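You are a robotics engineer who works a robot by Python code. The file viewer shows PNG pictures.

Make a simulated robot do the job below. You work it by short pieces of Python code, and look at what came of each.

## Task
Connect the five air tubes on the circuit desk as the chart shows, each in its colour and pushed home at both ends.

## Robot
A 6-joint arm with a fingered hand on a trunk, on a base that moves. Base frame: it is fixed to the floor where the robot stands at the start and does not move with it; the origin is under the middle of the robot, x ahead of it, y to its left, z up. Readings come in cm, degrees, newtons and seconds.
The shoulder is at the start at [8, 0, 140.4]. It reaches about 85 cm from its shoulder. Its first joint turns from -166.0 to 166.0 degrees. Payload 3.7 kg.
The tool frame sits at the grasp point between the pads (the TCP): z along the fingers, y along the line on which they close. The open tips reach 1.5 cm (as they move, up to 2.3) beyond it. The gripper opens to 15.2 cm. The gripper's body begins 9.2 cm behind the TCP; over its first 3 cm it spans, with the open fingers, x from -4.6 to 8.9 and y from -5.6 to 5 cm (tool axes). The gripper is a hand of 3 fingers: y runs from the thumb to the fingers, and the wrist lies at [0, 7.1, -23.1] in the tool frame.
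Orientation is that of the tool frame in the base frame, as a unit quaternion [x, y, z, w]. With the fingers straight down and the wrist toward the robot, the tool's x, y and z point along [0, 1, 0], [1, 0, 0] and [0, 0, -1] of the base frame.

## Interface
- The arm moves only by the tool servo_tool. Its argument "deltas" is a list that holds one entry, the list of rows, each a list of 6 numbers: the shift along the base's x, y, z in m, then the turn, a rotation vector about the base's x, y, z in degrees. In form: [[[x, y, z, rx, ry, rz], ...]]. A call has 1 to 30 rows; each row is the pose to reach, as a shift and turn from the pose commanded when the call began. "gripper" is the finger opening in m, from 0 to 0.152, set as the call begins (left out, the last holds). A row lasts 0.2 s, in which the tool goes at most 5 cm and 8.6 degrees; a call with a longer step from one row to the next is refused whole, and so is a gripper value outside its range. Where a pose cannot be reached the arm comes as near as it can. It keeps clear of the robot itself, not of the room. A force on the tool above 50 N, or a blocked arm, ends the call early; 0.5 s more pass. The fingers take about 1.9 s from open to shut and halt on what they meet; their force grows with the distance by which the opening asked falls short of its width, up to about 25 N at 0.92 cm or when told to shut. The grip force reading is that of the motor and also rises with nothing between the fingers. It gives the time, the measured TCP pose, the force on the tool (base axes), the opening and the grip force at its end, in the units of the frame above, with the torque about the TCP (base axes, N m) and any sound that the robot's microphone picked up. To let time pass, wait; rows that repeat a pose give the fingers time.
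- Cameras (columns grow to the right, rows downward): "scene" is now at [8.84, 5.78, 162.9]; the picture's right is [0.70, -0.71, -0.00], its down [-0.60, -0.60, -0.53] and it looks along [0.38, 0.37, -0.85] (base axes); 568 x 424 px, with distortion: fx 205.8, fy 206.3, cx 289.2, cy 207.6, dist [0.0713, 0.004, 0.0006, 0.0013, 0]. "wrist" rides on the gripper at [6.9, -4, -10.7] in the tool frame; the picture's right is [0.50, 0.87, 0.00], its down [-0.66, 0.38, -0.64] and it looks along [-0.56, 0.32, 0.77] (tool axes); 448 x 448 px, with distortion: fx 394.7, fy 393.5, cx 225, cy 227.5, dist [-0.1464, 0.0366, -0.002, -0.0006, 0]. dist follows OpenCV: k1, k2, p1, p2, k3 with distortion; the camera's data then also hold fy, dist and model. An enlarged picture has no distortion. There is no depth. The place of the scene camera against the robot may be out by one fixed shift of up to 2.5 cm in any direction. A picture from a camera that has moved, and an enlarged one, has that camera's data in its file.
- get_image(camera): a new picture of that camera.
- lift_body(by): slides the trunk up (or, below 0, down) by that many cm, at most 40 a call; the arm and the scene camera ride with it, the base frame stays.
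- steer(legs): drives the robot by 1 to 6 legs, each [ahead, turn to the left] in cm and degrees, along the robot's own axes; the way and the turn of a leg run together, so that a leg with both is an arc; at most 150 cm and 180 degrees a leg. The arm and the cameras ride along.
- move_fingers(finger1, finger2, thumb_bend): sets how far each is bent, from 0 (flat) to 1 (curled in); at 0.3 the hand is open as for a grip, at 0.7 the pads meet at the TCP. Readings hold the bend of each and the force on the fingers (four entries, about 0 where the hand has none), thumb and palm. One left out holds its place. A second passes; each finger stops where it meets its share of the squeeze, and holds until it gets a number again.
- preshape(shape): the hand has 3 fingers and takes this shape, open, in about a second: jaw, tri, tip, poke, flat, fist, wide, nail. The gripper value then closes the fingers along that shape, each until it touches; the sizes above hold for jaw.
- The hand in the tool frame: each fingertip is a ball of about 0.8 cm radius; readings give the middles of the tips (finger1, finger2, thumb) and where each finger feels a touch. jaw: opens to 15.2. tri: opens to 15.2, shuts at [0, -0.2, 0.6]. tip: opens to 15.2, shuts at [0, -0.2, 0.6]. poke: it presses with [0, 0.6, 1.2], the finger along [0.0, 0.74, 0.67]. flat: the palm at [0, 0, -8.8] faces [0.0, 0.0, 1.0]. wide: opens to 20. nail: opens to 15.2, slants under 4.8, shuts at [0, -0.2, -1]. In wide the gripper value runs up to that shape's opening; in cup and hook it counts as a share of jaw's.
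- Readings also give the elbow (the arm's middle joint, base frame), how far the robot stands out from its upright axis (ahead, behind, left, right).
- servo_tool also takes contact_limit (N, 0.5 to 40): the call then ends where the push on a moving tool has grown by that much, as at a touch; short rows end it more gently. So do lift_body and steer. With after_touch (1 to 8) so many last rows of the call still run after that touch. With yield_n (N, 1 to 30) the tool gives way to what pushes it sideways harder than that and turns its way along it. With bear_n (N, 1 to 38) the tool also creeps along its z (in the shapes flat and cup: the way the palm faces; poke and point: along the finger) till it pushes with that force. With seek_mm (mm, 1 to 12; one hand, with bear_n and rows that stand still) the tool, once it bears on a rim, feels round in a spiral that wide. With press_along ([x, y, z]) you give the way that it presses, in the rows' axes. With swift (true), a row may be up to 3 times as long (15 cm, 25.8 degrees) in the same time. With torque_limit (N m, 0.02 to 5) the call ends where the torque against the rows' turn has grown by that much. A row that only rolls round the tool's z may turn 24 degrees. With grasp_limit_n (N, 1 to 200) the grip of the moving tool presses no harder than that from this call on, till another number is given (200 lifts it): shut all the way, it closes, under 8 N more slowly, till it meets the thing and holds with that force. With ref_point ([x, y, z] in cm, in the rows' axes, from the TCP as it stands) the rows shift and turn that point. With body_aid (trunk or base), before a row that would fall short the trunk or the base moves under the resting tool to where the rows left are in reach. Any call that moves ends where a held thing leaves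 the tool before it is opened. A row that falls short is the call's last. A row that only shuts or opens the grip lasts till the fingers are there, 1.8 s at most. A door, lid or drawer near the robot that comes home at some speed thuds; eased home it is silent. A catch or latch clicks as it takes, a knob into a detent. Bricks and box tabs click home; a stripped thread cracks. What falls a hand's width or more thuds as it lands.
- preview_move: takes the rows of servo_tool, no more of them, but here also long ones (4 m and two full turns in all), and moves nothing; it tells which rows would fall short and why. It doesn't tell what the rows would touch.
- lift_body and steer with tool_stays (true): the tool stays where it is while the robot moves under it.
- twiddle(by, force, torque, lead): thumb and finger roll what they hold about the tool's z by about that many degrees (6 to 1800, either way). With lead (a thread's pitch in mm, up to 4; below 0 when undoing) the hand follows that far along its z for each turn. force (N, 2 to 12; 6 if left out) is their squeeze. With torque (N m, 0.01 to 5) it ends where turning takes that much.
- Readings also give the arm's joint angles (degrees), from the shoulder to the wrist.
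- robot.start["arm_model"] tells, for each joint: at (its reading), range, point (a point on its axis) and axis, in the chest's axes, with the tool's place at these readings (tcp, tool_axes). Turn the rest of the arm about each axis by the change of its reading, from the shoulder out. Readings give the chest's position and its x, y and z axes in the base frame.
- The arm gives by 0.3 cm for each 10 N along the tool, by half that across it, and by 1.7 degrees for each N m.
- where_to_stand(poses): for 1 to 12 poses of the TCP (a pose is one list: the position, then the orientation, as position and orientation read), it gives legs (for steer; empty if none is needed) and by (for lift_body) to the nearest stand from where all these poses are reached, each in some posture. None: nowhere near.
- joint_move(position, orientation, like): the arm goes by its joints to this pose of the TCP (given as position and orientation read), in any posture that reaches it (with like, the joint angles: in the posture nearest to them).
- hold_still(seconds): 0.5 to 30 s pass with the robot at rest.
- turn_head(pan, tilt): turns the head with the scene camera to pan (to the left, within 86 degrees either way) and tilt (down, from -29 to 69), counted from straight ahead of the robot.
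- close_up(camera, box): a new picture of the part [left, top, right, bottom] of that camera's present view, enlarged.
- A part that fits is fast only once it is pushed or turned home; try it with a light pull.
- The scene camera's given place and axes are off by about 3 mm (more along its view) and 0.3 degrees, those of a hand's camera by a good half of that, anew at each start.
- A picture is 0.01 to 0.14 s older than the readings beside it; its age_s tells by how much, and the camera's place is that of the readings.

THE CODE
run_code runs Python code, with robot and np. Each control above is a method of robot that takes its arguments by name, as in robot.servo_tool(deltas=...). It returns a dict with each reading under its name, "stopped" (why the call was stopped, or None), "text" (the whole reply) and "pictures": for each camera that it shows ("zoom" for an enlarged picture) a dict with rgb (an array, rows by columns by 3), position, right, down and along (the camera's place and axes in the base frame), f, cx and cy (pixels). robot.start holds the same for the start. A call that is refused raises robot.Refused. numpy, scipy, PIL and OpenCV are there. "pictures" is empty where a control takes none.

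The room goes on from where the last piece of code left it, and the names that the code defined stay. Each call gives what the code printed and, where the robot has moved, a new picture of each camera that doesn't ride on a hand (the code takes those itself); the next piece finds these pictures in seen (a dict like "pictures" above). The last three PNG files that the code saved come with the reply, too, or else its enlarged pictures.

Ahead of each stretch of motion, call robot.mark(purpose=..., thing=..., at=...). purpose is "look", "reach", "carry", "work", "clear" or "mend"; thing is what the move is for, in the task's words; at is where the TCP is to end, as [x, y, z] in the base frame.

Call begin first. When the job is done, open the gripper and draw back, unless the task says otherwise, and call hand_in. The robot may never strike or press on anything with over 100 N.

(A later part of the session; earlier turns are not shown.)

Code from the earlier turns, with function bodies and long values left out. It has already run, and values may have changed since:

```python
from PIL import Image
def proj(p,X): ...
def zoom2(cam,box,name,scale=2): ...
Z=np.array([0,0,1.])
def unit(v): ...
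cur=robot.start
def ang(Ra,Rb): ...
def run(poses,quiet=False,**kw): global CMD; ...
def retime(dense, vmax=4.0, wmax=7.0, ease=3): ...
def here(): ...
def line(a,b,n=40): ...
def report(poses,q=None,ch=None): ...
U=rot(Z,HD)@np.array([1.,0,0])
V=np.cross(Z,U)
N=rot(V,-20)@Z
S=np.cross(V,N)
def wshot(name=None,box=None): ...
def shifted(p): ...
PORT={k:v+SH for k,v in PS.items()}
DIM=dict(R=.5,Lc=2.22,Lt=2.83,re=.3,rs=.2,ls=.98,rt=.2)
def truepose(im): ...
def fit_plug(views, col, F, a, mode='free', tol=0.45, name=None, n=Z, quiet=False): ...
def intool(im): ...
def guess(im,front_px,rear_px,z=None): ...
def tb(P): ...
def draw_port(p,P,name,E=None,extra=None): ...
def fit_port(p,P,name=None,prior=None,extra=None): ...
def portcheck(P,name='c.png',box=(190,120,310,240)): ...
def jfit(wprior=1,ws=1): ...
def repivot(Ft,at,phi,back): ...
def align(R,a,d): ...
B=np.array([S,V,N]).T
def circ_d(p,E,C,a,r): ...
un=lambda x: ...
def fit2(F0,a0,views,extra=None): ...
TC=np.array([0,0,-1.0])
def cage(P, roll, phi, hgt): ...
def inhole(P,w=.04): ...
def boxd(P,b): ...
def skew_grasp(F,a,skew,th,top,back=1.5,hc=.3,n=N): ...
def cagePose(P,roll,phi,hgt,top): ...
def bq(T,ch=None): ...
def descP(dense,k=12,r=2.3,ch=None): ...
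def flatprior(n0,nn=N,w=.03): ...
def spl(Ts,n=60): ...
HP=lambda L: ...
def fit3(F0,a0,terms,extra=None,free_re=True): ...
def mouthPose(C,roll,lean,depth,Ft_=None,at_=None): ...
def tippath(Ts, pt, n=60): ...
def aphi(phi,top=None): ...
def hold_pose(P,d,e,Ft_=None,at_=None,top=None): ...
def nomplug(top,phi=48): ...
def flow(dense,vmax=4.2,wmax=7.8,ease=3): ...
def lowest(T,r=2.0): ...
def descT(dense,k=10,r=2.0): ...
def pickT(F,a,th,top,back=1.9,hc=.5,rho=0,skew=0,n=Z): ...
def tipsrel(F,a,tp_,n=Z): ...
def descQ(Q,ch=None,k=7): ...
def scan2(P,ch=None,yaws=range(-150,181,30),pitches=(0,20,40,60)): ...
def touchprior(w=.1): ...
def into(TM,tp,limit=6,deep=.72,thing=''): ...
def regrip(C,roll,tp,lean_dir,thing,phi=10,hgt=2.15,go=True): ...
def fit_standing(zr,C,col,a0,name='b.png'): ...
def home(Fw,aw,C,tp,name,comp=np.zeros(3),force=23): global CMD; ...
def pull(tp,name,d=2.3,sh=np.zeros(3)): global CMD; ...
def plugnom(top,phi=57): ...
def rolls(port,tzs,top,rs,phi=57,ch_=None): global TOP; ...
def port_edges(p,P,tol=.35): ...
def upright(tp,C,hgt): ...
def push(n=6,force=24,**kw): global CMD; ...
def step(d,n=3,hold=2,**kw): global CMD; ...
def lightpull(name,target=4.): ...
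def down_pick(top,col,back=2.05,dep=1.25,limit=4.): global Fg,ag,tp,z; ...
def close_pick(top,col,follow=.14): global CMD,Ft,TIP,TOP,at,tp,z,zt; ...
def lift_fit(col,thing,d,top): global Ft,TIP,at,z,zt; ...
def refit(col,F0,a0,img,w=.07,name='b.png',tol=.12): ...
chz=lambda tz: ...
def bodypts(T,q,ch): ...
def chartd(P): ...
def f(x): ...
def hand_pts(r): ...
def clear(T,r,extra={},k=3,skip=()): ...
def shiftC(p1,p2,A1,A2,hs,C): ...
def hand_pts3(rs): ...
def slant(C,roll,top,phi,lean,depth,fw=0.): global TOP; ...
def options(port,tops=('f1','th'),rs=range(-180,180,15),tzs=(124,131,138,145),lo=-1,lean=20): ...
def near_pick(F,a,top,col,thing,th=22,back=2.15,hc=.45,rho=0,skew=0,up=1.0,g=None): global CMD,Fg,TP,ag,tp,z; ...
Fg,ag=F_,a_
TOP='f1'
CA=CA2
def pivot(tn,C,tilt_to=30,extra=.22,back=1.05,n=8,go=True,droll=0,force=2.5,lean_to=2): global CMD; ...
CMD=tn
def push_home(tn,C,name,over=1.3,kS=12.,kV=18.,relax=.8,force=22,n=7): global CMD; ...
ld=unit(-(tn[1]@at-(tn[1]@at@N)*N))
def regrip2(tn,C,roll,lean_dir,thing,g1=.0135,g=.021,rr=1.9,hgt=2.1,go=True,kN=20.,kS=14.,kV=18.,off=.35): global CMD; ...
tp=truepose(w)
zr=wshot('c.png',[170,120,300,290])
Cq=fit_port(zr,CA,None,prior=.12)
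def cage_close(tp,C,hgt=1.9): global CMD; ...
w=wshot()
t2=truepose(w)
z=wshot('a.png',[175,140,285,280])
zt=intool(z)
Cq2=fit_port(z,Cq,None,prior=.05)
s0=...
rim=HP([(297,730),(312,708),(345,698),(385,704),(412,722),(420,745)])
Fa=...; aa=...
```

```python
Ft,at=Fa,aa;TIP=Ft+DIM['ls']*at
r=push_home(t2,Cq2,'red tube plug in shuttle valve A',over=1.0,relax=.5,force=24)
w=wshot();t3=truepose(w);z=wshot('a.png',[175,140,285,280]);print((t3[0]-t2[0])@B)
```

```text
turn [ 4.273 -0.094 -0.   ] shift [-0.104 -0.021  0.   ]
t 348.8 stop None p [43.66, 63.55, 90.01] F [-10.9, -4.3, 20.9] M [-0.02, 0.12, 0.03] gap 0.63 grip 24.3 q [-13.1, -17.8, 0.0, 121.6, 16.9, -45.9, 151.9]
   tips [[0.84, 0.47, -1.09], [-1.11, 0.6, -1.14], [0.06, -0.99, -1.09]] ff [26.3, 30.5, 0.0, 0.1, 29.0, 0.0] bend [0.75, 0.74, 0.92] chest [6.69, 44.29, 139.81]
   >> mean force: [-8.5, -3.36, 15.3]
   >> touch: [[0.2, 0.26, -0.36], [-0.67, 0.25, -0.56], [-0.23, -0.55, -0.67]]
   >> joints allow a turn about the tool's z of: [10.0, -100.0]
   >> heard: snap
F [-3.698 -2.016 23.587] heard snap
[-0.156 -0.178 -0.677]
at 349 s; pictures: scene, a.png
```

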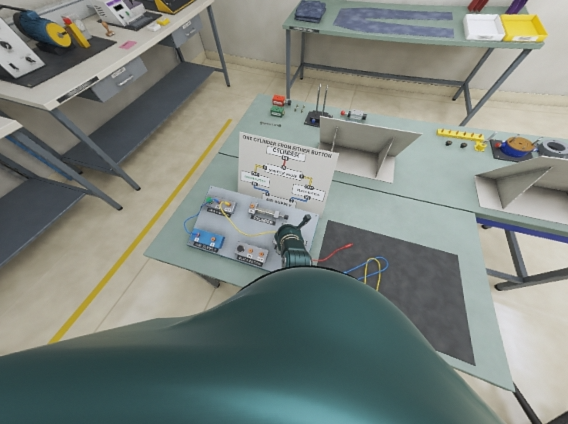

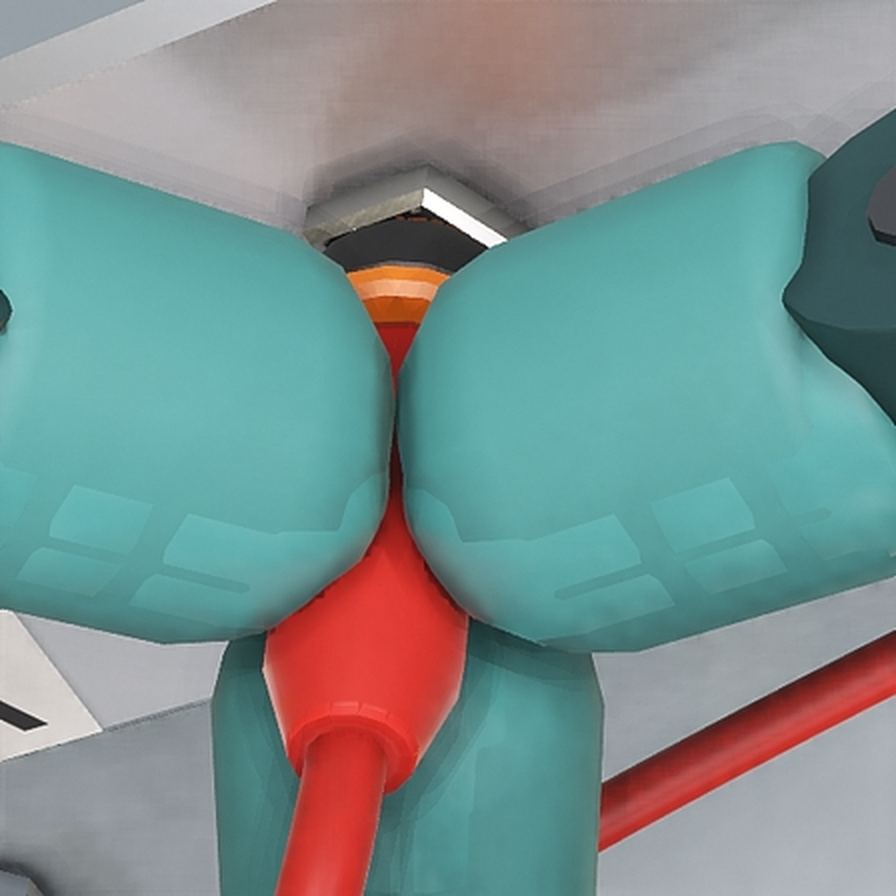

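```python
def lightpull(name,target=4.5):
    f0=np.array(cur['wrist_force'])@N
    robot.mark(purpose='work',thing='light pull on '+name,at=[float(x) for x in cur['position']])
    d=(f0+1)/25.;f1=step(d*N,4,1)[2];k=np.clip((f0-f1)/d,8,32);print('k',k)
    for i in range(2):
        if f1<-target+1.3 or cur.get('heard'): break
        d=min((f1+target)/k,.9);f1=step(d*N,2 if d<.5 else 3)[2]
    return f1
f=lightpull('red tube at shuttle valve A')
w=wshot();t4=truepose(w);z=wshot('a.png',[175,140,285,280]);print((t4[0]-t3[0])@B)
zs=zoom2('scene',[290,215,380,282],'b.png')
```

```text
F [-2.7 -0.7  5.5] now [-2.7 -0.7  5.5] stop None heard None
k 18.427556052250964
F [ 0.8  0.5 -1.1] now [ 1.2  0.4 -1. ] stop None heard None
F [-0.4 -1.9 -3.4] now [-0.3 -2.3 -2.8] stop None heard None
[0.084 0.114 0.137]
at 352 s; pictures: scene, a.png, b.png
```

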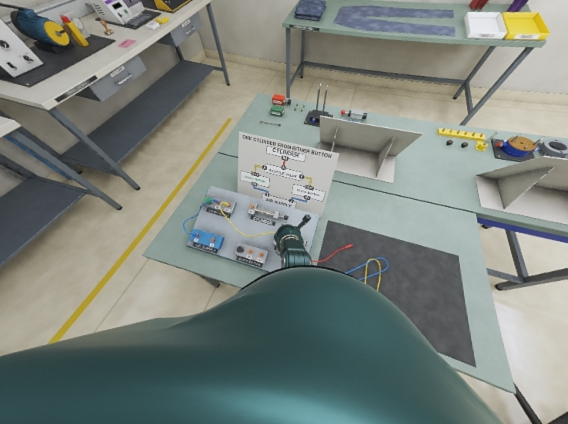

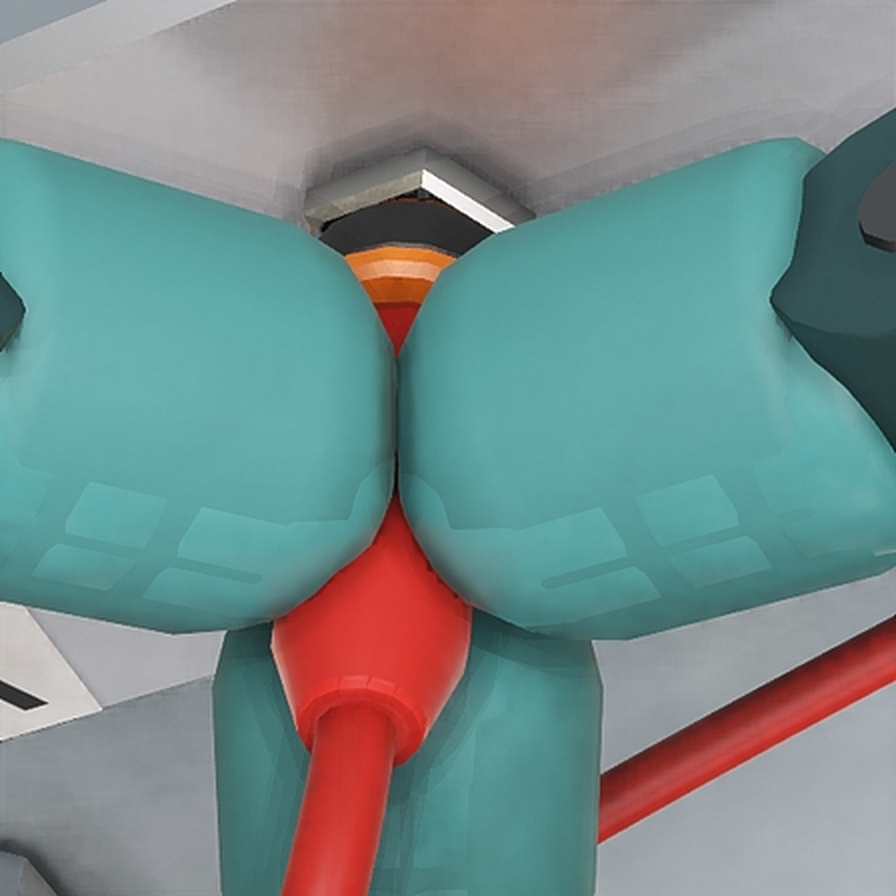

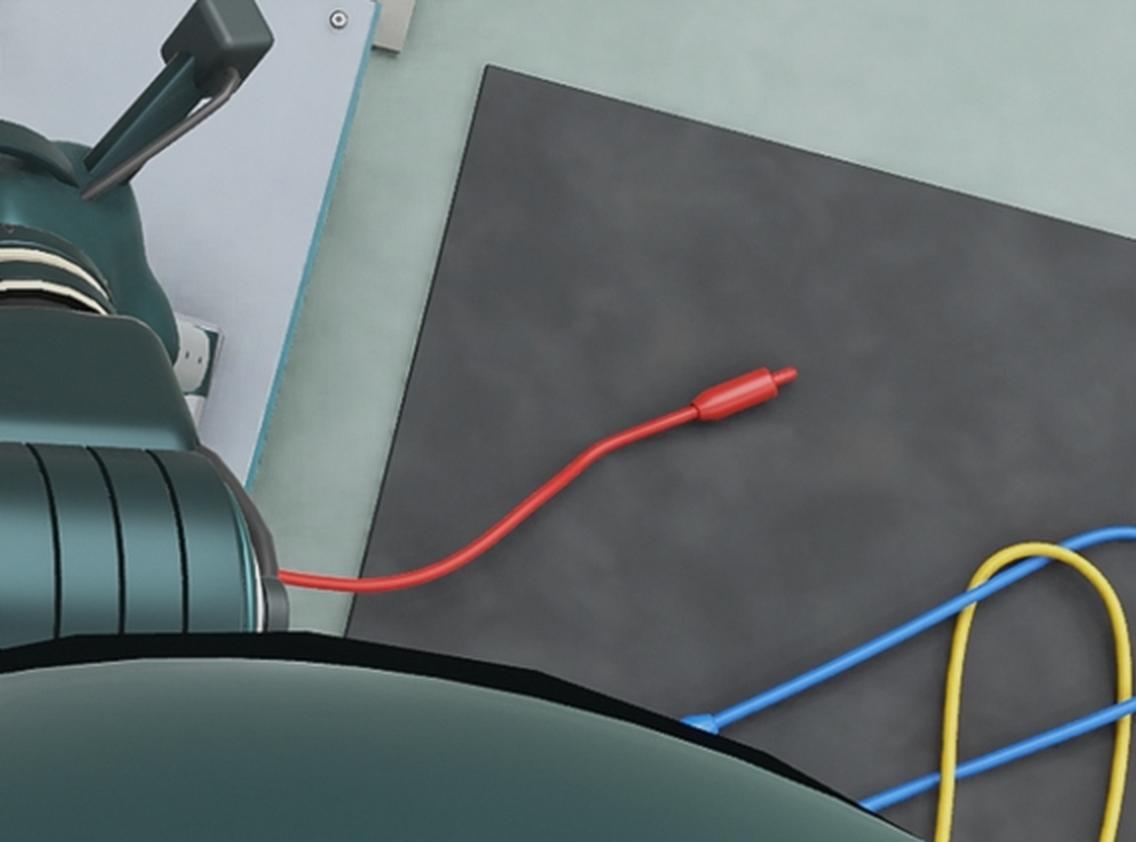

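```python
DONE=['gIN','s1','X','gOUT','A']
im=shifted(zs)
Fr,ar=guess(im,(770,382),(697,410),80.67);Fr,ar=fit_plug([im],'r',Fr,ar,'flat',.45,'a.png');print(tb(Fr),np.degrees(np.arctan2(ar@V,ar@U)))
TOP='f1';TPr=pickT(Fr,ar,22,'f1',1.9,.45);Th=(TPr[0]+5*Z,TPr[1]);print(bq(TPr),bq(Th))
c0=(t4[0]+.2*N,t4[1]);Tu=(c0[0]+7.5*N,c0[1]);mid=line(Tu,Th,11)
Ts=[c0,(c0[0]+3.5*N,c0[1]),(Tu[0]-.3*V+.5*S,Tu[1]),(mid[2][0]+2.5*Z,mid[2][1]),(mid[6][0]+4*Z,mid[7][1]),Th]
dense=spl(Ts);descT(dense,10,1.9);path=retime(dense,3.8,7,3);report(path)
```

```text
fit flat [58.072 42.138 80.67 ] [ 0.773 -0.635  0.   ] n 74 med 0.63
[ 20.459 -15.034  80.67 ] -51.01789555062522
(41, (23, 8, 82, 30, -74, 80)) (31, (23, 8, 93, 29, -84, 86))
(-14, -18, 123, 15, -48, 154) tab [10.2  8.9 91.4] tilt 20 low z 90.0 (0.08, 'tht', 'A')
(-15, -19, 130, 13, -53, 157) tab [ 9.2  8.9 94.1] tilt 20 low z 92.7 (1.35, 'tht', 'A')
(-15, -19, 139, 11, -61, 160) tab [ 8.1  8.7 98. ] tilt 21 low z 96.6 (5.19, 'f1t', 'A')
(-11, -17, 140, 16, -67, 154) tab [ 8.8  7.4 98.6] tilt 20 low z 97.3 (5.58, 'f2t', 'A')
(0, -11, 137, 25, -78, 139) tab [10.5  3.3 98.4] tilt 17 low z 97.0 (6.34, 'f2k', 'A')
(6, -6, 132, 28, -86, 128) tab [12.4 -0.1 97.4] tilt 16 low z 96.1 (7.24, 'f2t', 'Y')
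(12, -2, 124, 30, -91, 115) tab [14.6 -4.1 95.6] tilt 17 low z 94.3 (6.86, 'thk', 'shu')
(16, 1, 117, 30, -91, 106) tab [16.1 -7.3 93.5] tilt 19 low z 92.3 (4.51, 'tht', 'panel')
(20, 4, 106, 30, -89, 96) tab [ 17.9 -10.8  90.3] tilt 20 low z 89.1 (0.81, 'tht', 'panel')
(23, 8, 93, 29, -84, 86) tab [ 19.6 -14.   86.4] tilt 22 low z 85.2 (-3.55, 'tht', 'panel')
14 rows; qmin [-15. -19.  93.  12. -92.  86.] qmax [ 23.   8. 140.  30. -49. 159.] end [ 23.   8.  93.  29. -84.  86.] maxstep 12.2
at 352 s; pictures: a.png
```

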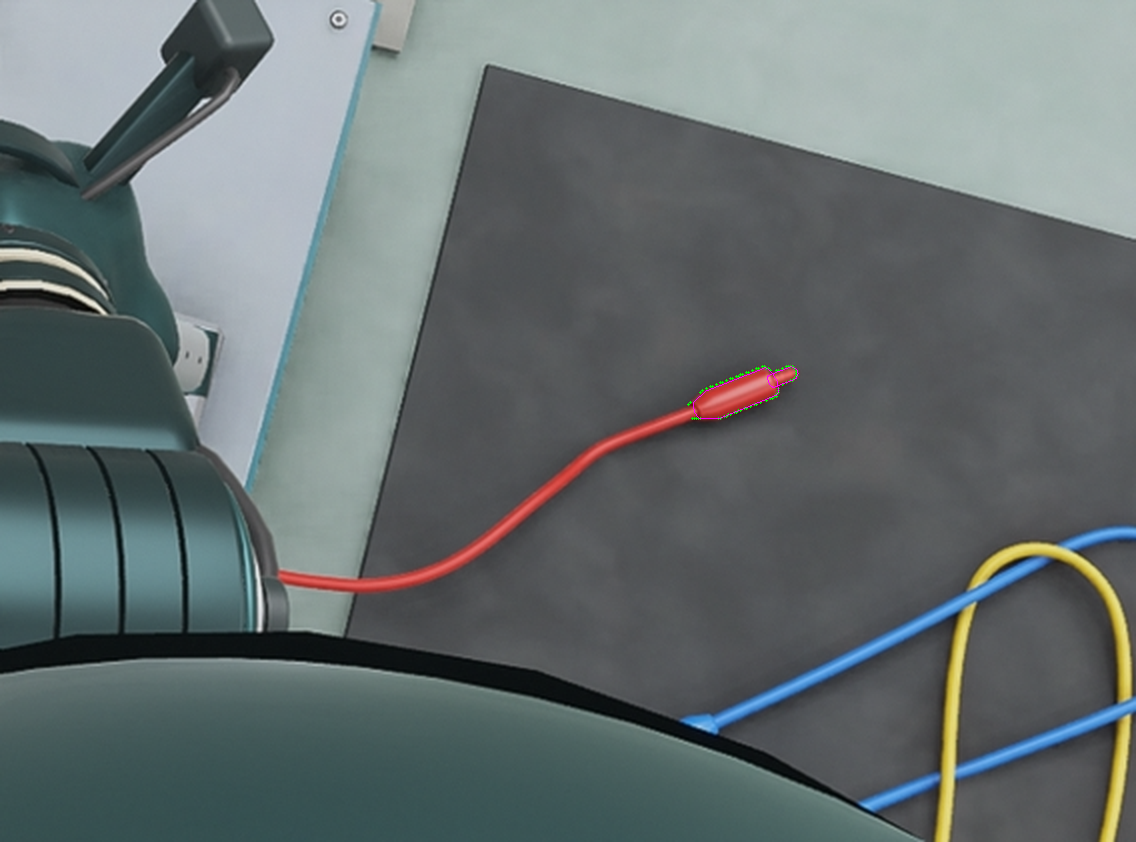

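```python
CMD=c0
robot.mark(purpose='reach',thing='free plug of the red tube',at=[float(x) for x in Th[0]])
r=run([(c0[0]-.15*N,c0[1])]*2+path,gripper=.0215)
w=wshot('a.png');tp=truepose(w);print((tp[0]-Th[0]),ang(tp[1],Th[1]))
uv=proj(w,[Fr-1.4*ar])[0];z=wshot(None,[int(uv[0]-60),int(uv[1]-60),int(uv[0]+60),int(uv[1]+60)]);F2,a2=fit_plug([z],'r',Fr,ar,'flat',.6,'b.png');print(F2-Fr,np.degrees(np.arctan2(a2@V,a2@U)))
zs=zoom2('scene',[225,190,345,280],'c.png')
```

```text
t 355.5 stop None p [57.23, 42.52, 85.53] F [0.5, -0.8, -0.5] M [0.0, 0.0, -0.02] gap 2.23 grip 0.1 q [22.8, 8.0, 0.0, 93.5, 29.1, -84.0, 85.3]
   tips [[1.69, 0.98, -1.03], [-1.68, 0.96, -0.97], [0.02, -1.94, -1.0]] ff [0.0, 0.1, 0.0, 0.1, 0.1, 0.0] bend [0.7, 0.7, 0.57] chest [7.18, 44.48, 139.85]
   >> joints allow a turn about the tool's z of: [70.0, -60.0]
[-0.056 -0.137  0.131] 0.22295379196799553
fit flat [57.72  42.234 80.67 ] [ 0.761 -0.649  0.   ] n 319 med 1.1
[-0.352  0.096  0.   ] -52.11031951237705
at 356 s; pictures: scene, a.png, b.png, c.png
```

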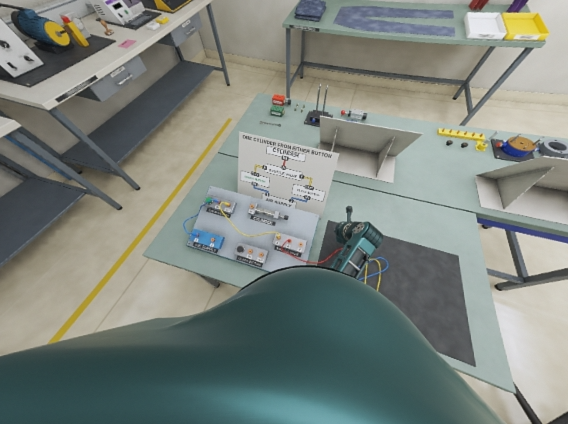

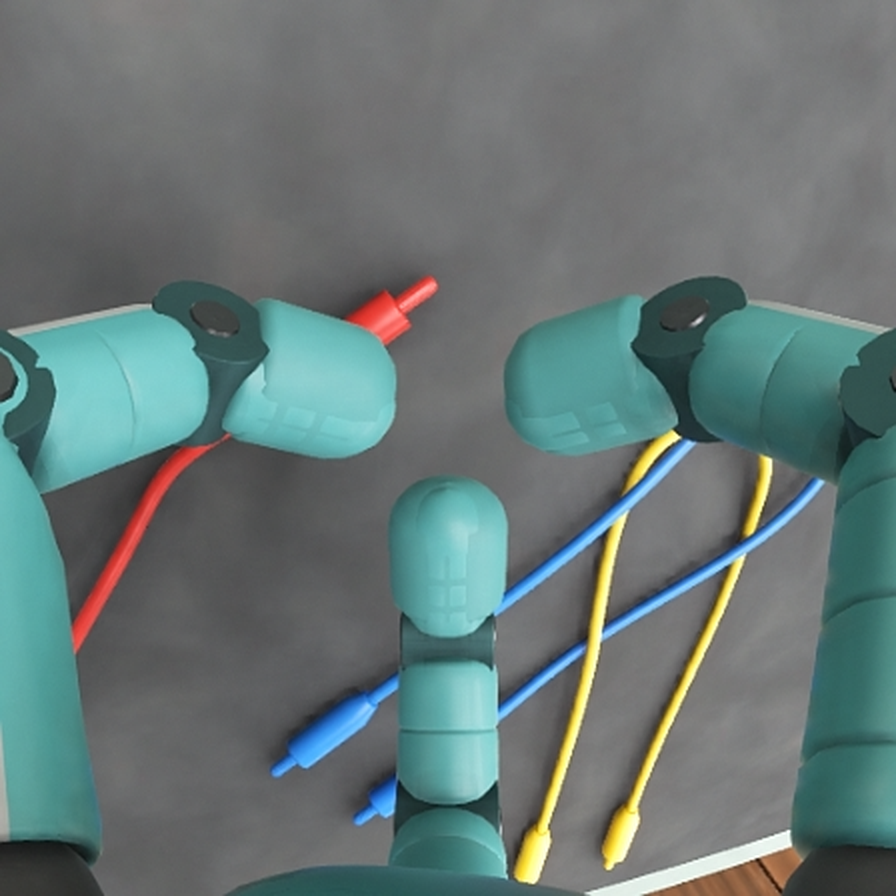

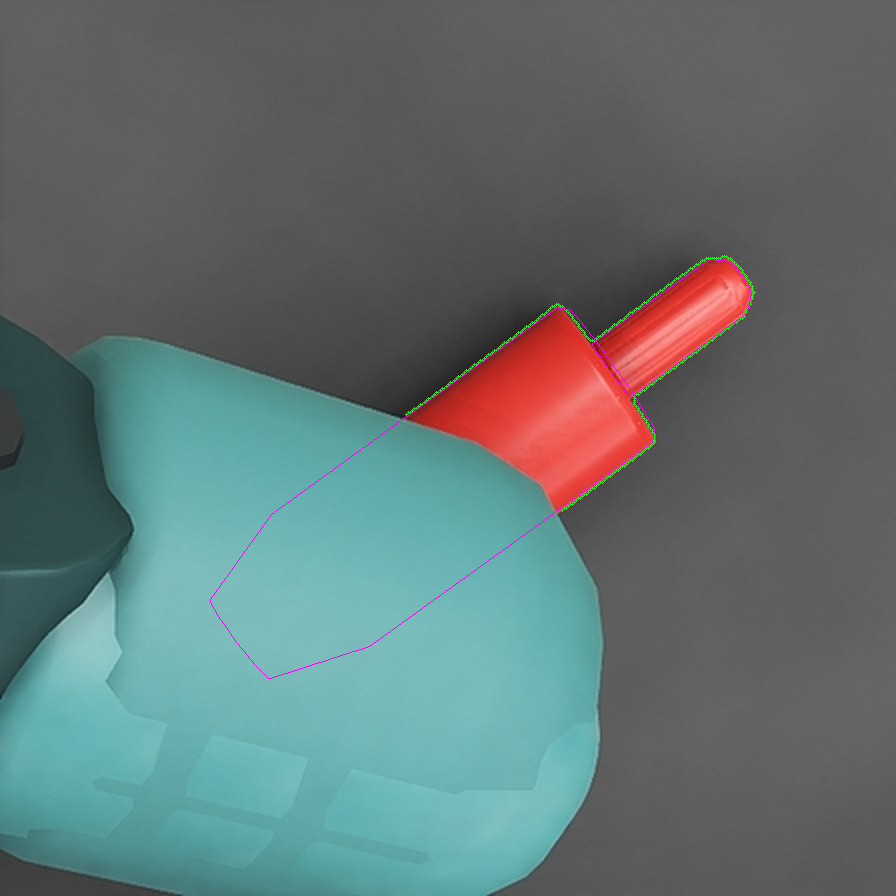

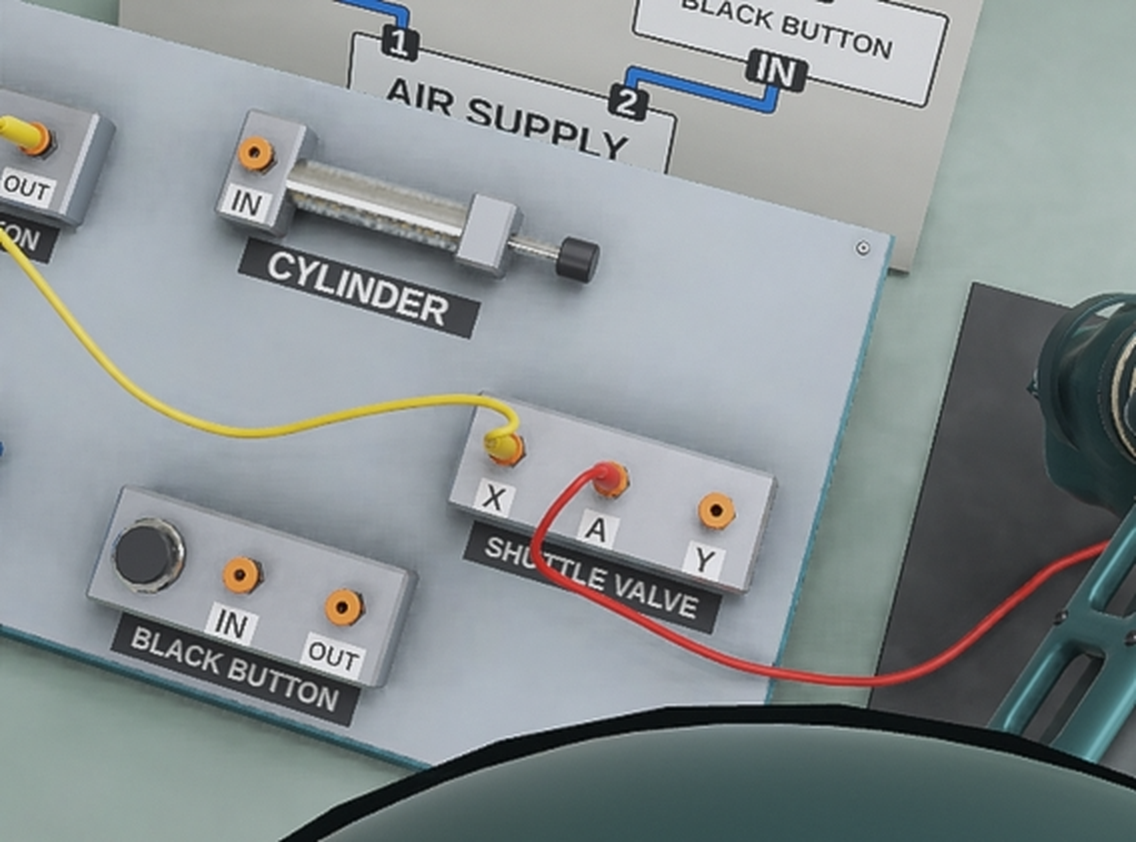

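```python
near_pick(F2,a2,'f1','r','free plug of the red tube',back=1.9,g=.0175)
```

```text
t 356.8 stop None p [56.95, 42.77, 81.68] F [-1.0, -0.5, -0.4] M [-0.01, 0.04, -0.03] gap 1.7 grip 0.0 q [22.4, 7.4, 0.0, 85.9, 29.4, -76.1, 82.5]
   tips [[1.49, 0.93, -1.05], [-1.47, 0.89, -1.06], [-0.06, -1.67, -0.97]] ff [0.0, 0.0, 0.0, 0.0, 0.0, 0.1] bend [0.71, 0.71, 0.57] chest [7.18, 44.49, 139.85]
   >> joints allow a turn about the tool's z of: [70.0, -280.0]
fit flat [57.637 42.192 80.67 ] [ 0.773 -0.634  0.   ] n 465 med 0.99
shift [-0.083 -0.041  0.   ] yaw -50.9848851904144 pose err [-0.112 -0.15   0.28 ]
tips [[0.35, -0.17, 2.68], [-2.07, -1.57, 1.71], [-2.04, 1.35, 1.61]]
at 357 s; pictures: scene, a.png, b.png
```

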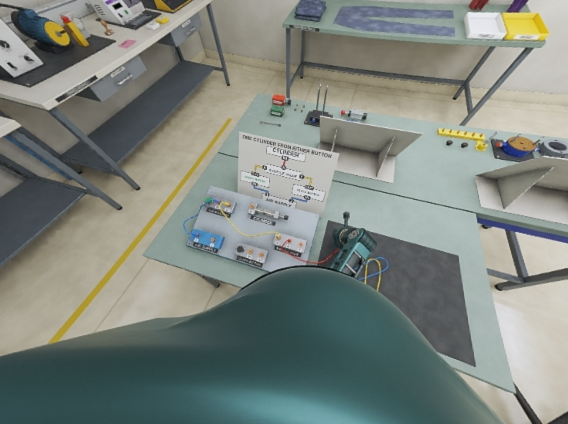

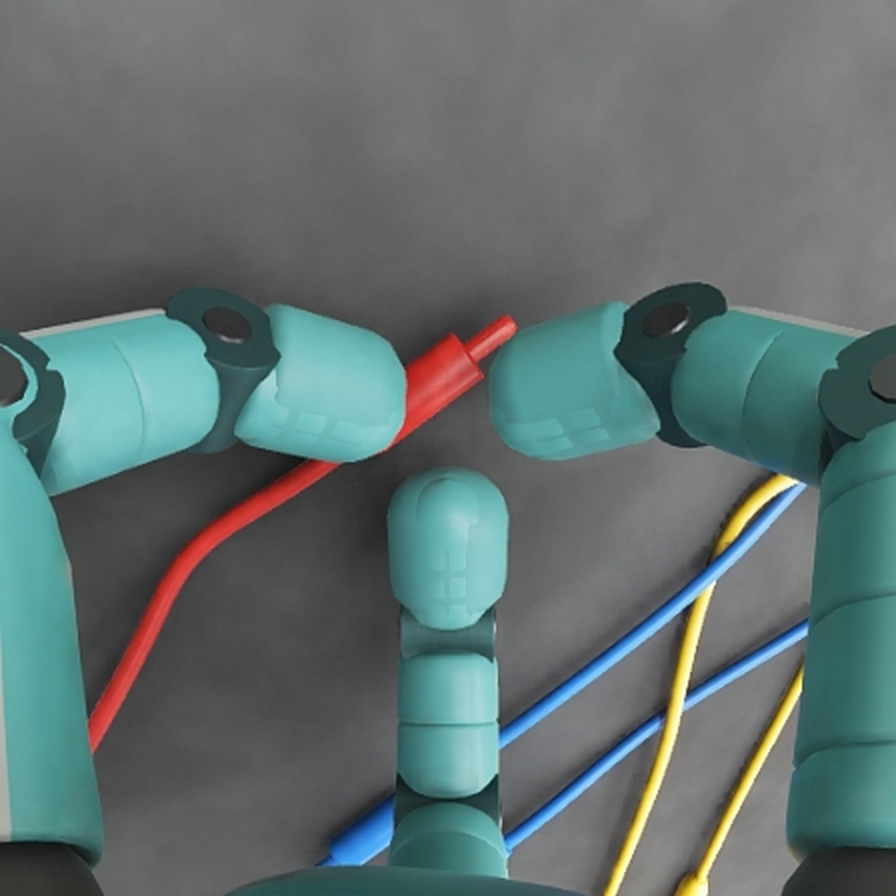

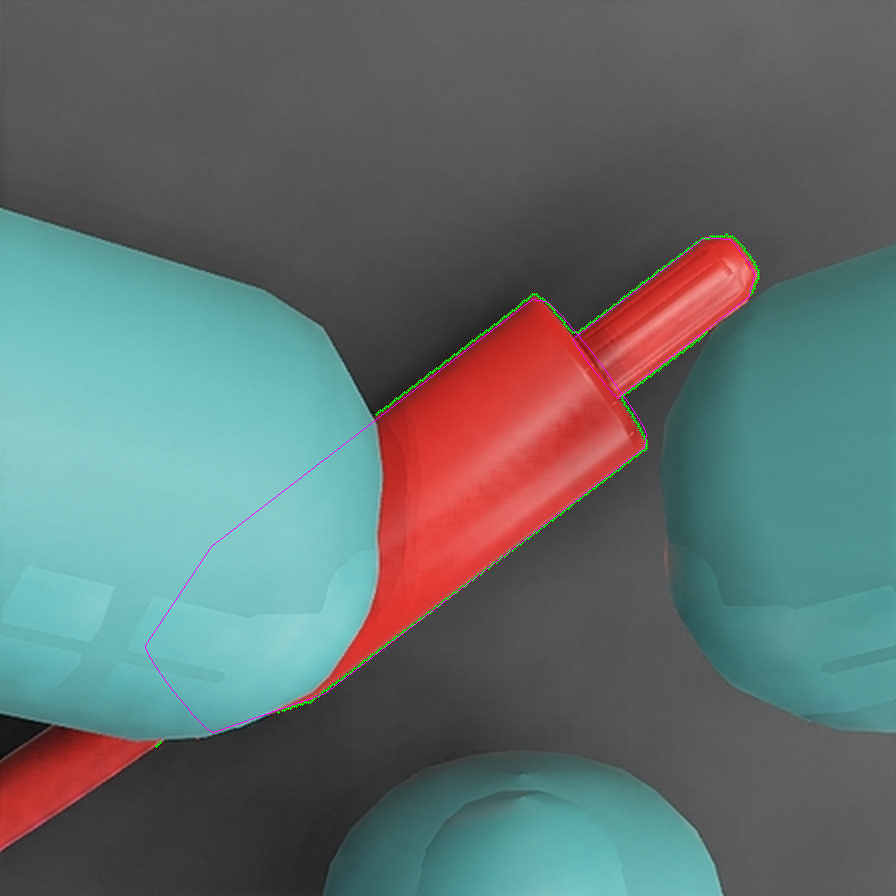

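```python
def down_pick(top,col,back=2.03,limit=3.5):
    global tp,z,Fg,ag
    t=np.array(tipsrel(Fg,ag,tp));k=[i for i,n_ in enumerate(('f1','f2','th')) if n_!=top];m=t[k].mean(0)
    d=-(m[0]+back)*ag-m[1]*np.cross(Z,ag);print('correct',np.round(d,2));c0=here();hh=m[2]-.55
    r=run([(c0[0]+d*min(1,f)-x*Z,c0[1]) for f,x in ((.7,.25*hh),(1,.52*hh),(1,.75*hh),(1,.92*hh),(1,hh+.06),(1,hh+.2),(1,hh+.33))],contact_limit=limit)
    w=wshot('a.png');tp=truepose(w);uv=proj(w,[Fg-.9*ag])[0];z=wshot(None,[int(uv[0]-65),int(uv[1]-65),int(uv[0]+65),int(uv[1]+65)])
    F_,a_=fit_plug([z],col,Fg,ag,'flat',.3,'b.png');print('shift',F_-Fg);print('tips',tipsrel(F_,a_,tp));Fg,ag=F_,a_
down_pick('f1','r',back=2.02)
```

```text
correct [0.1  0.06 0.  ]
t 358.5 stop stopped in row 6: the force on the tool changed by as much as was asked; the commanded pose now lies on the row's line, as far along as the tool got p [57.11, 42.78, 80.54] F [-0.4, -0.5, 0.6] M [0.0, 0.02, 0.01] gap 1.76 grip 0.1 q [22.4, 7.7, 0.0, 83.3, 29.7, -74.1, 81.4]
   tips [[1.49, 0.93, -1.05], [-1.47, 0.89, -1.06], [-0.06, -1.67, -0.97]] ff [0.1, 0.7, 0.0, 0.1, 0.0, 0.0] bend [0.71, 0.71, 0.57] chest [7.17, 44.49, 139.84]
   >> touch: [-, [-1.94, 0.64, -0.22], -]
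   >> joints allow a turn about the tool's z of: [70.0, -280.0]
   >> stopped in row 6: the force on the tool changed by as much as was asked; the commanded pose now lies on the row's line, as far along as the tool got
fit flat [57.688 42.326 80.67 ] [ 0.77  -0.638  0.   ] n 442 med 0.8
shift [0.052 0.133 0.   ]
tips [[0.44, -0.14, 1.6], [-1.98, -1.56, 0.63], [-1.96, 1.37, 0.53]]
at 359 s; pictures: scene, a.png, b.png
```

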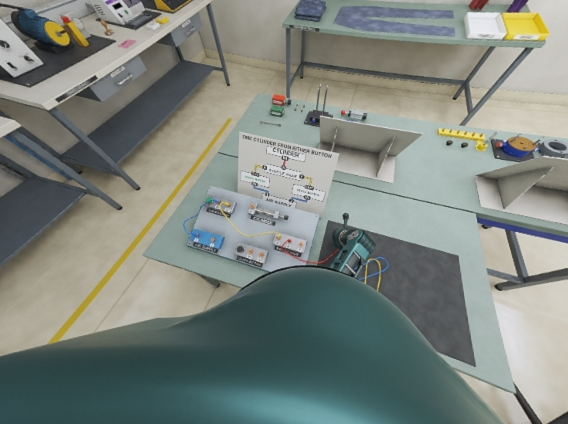

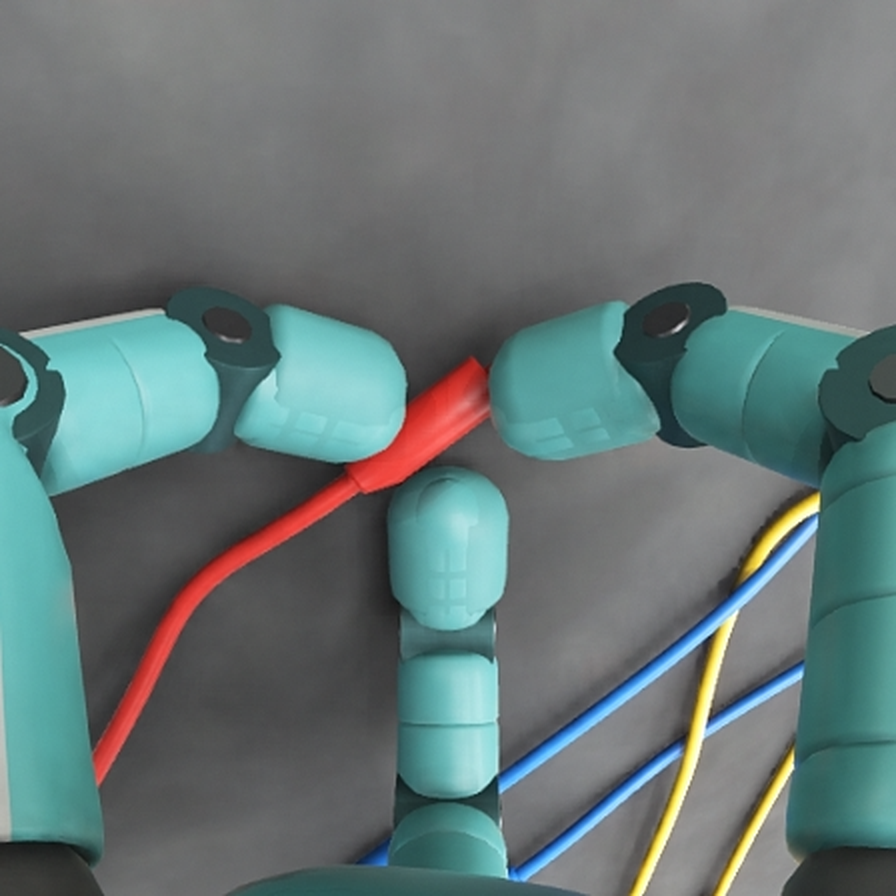

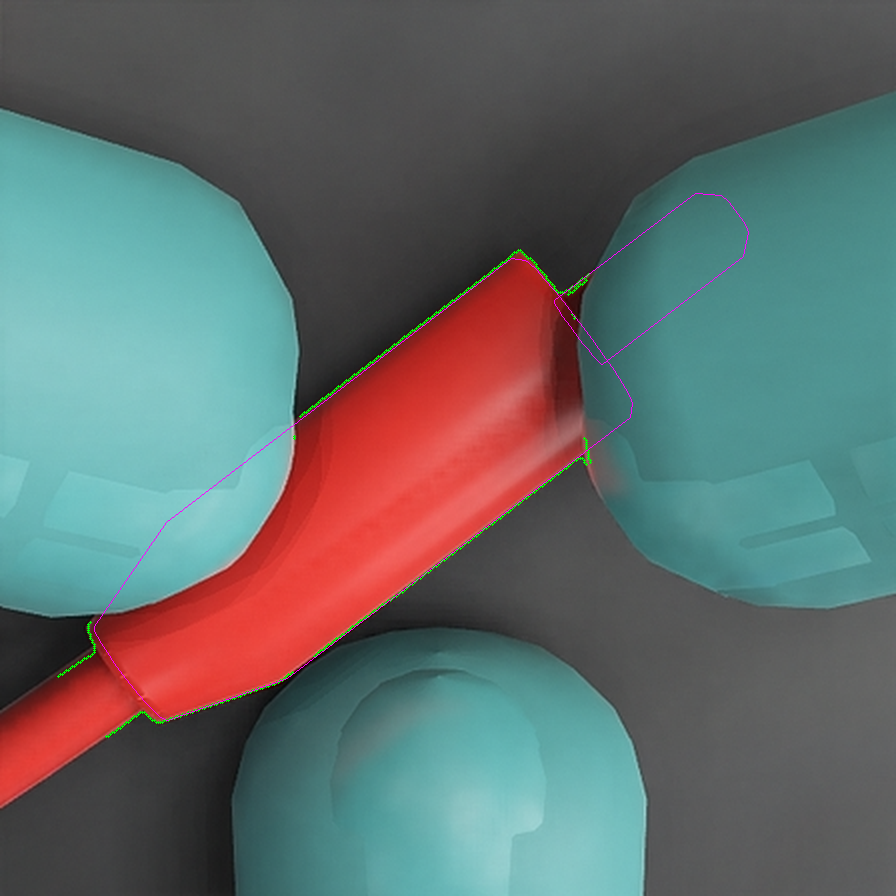

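```python
import inspect
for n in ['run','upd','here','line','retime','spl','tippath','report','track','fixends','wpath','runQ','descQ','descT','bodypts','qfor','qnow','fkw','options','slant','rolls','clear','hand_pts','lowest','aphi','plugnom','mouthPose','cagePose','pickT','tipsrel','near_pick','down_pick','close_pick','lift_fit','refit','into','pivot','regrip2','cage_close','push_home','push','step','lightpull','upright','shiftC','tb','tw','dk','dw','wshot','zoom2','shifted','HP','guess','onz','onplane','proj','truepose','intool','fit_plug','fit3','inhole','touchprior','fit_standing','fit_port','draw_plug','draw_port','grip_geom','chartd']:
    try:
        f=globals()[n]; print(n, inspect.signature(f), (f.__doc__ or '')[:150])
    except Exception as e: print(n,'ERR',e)
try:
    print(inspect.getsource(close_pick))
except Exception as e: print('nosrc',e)
print(PORT)
im=wshot('w0')
```

```text
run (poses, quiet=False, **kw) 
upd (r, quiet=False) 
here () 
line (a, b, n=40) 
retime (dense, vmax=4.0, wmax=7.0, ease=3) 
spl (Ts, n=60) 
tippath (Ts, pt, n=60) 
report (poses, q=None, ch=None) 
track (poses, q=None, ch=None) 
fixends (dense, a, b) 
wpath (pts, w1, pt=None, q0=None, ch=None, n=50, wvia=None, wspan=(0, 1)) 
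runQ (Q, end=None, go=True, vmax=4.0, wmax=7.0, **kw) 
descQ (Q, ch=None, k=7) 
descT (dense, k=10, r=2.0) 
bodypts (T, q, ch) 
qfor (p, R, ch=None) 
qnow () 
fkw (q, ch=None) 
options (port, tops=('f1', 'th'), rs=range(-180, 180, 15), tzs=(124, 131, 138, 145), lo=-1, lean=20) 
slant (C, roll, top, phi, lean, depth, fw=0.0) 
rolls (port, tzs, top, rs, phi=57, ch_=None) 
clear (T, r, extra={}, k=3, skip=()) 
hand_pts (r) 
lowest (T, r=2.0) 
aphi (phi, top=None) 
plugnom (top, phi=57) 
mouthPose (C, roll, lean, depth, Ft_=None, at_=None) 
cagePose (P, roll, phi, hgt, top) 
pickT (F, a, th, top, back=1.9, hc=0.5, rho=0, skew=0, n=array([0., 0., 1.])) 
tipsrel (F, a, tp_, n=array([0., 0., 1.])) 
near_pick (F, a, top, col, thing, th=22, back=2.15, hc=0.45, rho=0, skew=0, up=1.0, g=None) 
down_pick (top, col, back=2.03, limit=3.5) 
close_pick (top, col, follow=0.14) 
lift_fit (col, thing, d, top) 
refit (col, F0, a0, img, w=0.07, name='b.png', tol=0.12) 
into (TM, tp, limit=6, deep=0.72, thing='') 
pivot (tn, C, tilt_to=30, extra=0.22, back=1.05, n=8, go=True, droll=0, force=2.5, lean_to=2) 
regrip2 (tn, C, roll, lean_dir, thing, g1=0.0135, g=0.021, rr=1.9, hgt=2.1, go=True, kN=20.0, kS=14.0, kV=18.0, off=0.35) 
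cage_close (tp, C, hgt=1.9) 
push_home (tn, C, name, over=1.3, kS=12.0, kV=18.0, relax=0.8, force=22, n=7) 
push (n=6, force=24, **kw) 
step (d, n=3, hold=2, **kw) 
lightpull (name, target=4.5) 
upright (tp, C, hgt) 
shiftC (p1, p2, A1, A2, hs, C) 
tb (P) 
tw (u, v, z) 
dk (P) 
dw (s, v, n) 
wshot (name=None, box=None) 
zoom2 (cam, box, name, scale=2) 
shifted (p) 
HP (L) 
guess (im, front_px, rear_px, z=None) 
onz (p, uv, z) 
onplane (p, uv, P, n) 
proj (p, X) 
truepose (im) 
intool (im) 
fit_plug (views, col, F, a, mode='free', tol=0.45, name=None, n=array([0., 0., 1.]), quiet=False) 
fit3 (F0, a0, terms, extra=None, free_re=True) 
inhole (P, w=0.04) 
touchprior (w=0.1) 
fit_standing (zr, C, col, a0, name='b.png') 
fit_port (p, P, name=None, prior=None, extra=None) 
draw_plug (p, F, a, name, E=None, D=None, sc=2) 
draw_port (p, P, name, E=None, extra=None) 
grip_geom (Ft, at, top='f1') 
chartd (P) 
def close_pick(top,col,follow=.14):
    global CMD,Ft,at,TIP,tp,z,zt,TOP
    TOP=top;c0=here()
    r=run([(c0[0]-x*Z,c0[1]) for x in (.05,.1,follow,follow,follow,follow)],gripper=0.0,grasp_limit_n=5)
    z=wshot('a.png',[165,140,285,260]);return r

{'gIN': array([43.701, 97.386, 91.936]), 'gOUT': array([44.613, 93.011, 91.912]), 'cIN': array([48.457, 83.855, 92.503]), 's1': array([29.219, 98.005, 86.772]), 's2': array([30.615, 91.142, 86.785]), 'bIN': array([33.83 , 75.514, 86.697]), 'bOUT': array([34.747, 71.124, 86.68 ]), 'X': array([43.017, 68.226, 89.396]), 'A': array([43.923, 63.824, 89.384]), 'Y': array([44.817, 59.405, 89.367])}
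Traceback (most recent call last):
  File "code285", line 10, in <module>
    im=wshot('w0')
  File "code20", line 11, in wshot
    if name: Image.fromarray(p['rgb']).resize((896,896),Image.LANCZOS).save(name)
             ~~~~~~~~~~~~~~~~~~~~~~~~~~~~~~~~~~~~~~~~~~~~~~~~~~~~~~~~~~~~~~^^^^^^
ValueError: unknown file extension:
at 359 s; pictures: none, as the robot has not moved
```

```python
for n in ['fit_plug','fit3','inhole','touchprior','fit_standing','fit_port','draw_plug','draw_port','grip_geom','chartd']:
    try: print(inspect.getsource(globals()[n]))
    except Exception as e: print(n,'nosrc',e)
im=wshot('w0.png'); sc=robot.get_image('scene')['pictures']['scene']; Image.fromarray(sc['rgb']).resize((1136,848),Image.LANCZOS).save('s0.png')
```

```text
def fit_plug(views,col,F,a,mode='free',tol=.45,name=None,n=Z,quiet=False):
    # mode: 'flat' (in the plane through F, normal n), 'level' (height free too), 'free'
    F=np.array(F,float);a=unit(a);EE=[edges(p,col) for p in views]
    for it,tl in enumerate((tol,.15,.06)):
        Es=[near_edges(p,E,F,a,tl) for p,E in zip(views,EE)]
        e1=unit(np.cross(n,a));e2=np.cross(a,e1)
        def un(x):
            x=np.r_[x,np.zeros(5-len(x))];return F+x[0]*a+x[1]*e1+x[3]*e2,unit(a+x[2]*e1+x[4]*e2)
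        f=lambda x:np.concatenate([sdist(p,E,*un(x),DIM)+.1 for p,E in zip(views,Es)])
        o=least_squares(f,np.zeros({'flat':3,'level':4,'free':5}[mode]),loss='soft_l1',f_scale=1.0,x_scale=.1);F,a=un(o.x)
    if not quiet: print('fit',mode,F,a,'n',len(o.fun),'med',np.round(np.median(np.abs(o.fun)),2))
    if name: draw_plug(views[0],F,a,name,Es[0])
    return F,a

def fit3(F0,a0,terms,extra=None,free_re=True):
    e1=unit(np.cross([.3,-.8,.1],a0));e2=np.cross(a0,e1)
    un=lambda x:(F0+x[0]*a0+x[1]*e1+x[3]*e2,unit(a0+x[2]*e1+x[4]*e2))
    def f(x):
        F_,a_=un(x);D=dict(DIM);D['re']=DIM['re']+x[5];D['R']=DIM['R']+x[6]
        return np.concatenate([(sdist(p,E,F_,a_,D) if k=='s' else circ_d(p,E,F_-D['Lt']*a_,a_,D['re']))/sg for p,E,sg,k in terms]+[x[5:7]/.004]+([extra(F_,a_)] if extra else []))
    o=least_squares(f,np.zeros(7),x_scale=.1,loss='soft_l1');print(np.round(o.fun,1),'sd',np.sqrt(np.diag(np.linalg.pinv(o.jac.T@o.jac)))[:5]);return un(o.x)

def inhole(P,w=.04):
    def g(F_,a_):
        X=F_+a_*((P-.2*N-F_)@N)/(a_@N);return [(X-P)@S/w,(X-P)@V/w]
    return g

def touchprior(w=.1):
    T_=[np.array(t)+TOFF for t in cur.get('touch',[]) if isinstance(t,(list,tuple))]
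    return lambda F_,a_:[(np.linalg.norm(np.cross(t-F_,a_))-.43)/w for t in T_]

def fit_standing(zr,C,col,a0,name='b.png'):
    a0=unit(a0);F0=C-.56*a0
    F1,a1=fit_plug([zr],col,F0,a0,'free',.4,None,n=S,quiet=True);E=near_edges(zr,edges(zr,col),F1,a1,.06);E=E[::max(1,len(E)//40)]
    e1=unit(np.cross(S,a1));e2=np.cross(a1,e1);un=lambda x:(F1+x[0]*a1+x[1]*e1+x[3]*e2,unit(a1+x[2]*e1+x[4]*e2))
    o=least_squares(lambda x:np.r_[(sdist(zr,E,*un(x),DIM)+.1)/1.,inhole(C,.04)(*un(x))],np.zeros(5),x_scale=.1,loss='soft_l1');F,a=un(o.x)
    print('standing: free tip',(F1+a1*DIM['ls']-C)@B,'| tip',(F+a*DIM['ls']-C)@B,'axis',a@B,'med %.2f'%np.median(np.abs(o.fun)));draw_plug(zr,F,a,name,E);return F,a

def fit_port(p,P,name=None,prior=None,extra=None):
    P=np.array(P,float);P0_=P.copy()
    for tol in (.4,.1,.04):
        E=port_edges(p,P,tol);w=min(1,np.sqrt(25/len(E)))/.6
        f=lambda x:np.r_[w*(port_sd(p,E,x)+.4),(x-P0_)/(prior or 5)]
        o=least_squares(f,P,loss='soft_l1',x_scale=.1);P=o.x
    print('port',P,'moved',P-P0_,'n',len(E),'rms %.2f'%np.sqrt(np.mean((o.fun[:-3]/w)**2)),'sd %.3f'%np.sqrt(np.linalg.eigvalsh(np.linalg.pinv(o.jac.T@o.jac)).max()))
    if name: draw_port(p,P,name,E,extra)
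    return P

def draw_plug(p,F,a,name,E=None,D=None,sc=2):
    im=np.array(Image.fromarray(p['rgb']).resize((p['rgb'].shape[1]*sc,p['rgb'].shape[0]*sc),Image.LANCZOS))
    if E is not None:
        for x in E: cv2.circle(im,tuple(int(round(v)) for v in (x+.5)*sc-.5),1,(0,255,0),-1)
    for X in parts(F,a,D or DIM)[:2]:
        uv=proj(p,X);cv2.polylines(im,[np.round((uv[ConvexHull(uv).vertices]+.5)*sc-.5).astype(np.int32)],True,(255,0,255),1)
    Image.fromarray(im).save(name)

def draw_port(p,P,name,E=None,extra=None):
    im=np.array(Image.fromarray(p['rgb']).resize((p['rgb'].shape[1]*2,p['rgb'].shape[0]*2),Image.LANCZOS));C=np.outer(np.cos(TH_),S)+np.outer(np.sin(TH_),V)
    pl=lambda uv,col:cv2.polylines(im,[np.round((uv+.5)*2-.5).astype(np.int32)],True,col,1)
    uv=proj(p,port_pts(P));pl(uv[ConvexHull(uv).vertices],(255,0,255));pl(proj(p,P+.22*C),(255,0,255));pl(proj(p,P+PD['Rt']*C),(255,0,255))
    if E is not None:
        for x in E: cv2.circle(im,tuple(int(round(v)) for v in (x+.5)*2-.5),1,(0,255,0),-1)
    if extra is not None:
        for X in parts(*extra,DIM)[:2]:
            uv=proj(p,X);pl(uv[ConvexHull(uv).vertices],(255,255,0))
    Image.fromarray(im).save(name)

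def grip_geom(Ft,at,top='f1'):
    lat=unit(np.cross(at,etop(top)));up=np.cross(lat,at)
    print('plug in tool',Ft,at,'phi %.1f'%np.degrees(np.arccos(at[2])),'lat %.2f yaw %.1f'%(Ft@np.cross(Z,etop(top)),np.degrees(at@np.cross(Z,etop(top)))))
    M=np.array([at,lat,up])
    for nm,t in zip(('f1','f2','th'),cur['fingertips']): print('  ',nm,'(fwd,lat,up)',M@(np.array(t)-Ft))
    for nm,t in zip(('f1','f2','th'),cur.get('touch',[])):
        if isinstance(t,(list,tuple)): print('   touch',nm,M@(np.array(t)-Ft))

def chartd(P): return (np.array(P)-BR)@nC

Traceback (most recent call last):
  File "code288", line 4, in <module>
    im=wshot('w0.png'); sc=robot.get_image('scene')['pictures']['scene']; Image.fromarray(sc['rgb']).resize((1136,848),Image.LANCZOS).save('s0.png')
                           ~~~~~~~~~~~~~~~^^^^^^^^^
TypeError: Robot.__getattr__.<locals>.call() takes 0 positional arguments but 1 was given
at 359 s; pictures: w0.png
```

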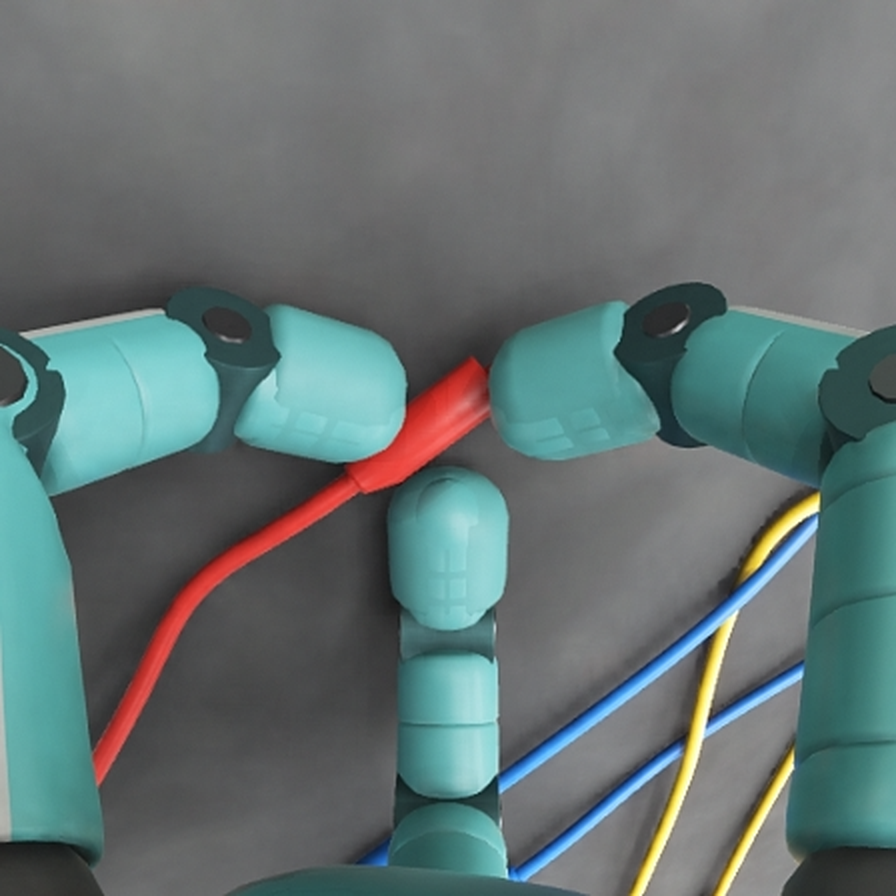

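```python
robot.mark(purpose='reach',thing='free plug of the red tube',at=[float(x) for x in cur['position']])
r=close_pick('f1','r'); print(cur['fingertips'],cur.get('touch'))
```

```text
t 360.1 stop None p [57.11, 42.66, 80.57] F [0.5, -0.8, 2.3] M [-0.01, 0.01, -0.01] gap 1.1 grip 5.0 q [22.4, 7.8, 0.0, 83.0, 29.7, -73.9, 81.2]
   tips [[1.33, 0.74, -0.97], [-1.15, 0.6, -0.99], [-0.04, -1.32, -0.98]] ff [6.4, 3.7, 0.0, 0.0, 4.2, 0.0] bend [0.72, 0.73, 0.6] chest [7.16, 44.47, 139.85]
   >> mean force: [0.78, -0.78, 2.33]
   >> touch: [[0.82, 0.51, -0.37], [-0.95, -0.09, -0.44], [-0.53, -0.82, -0.57]]
   >> joints allow a turn about the tool's z of: [70.0, -280.0]
[[1.33, 0.74, -0.97], [-1.15, 0.6, -0.99], [-0.04, -1.32, -0.98]] [[0.82, 0.51, -0.37], [-0.95, -0.09, -0.44], [-0.53, -0.82, -0.57]]
at 360 s; pictures: scene, a.png
```

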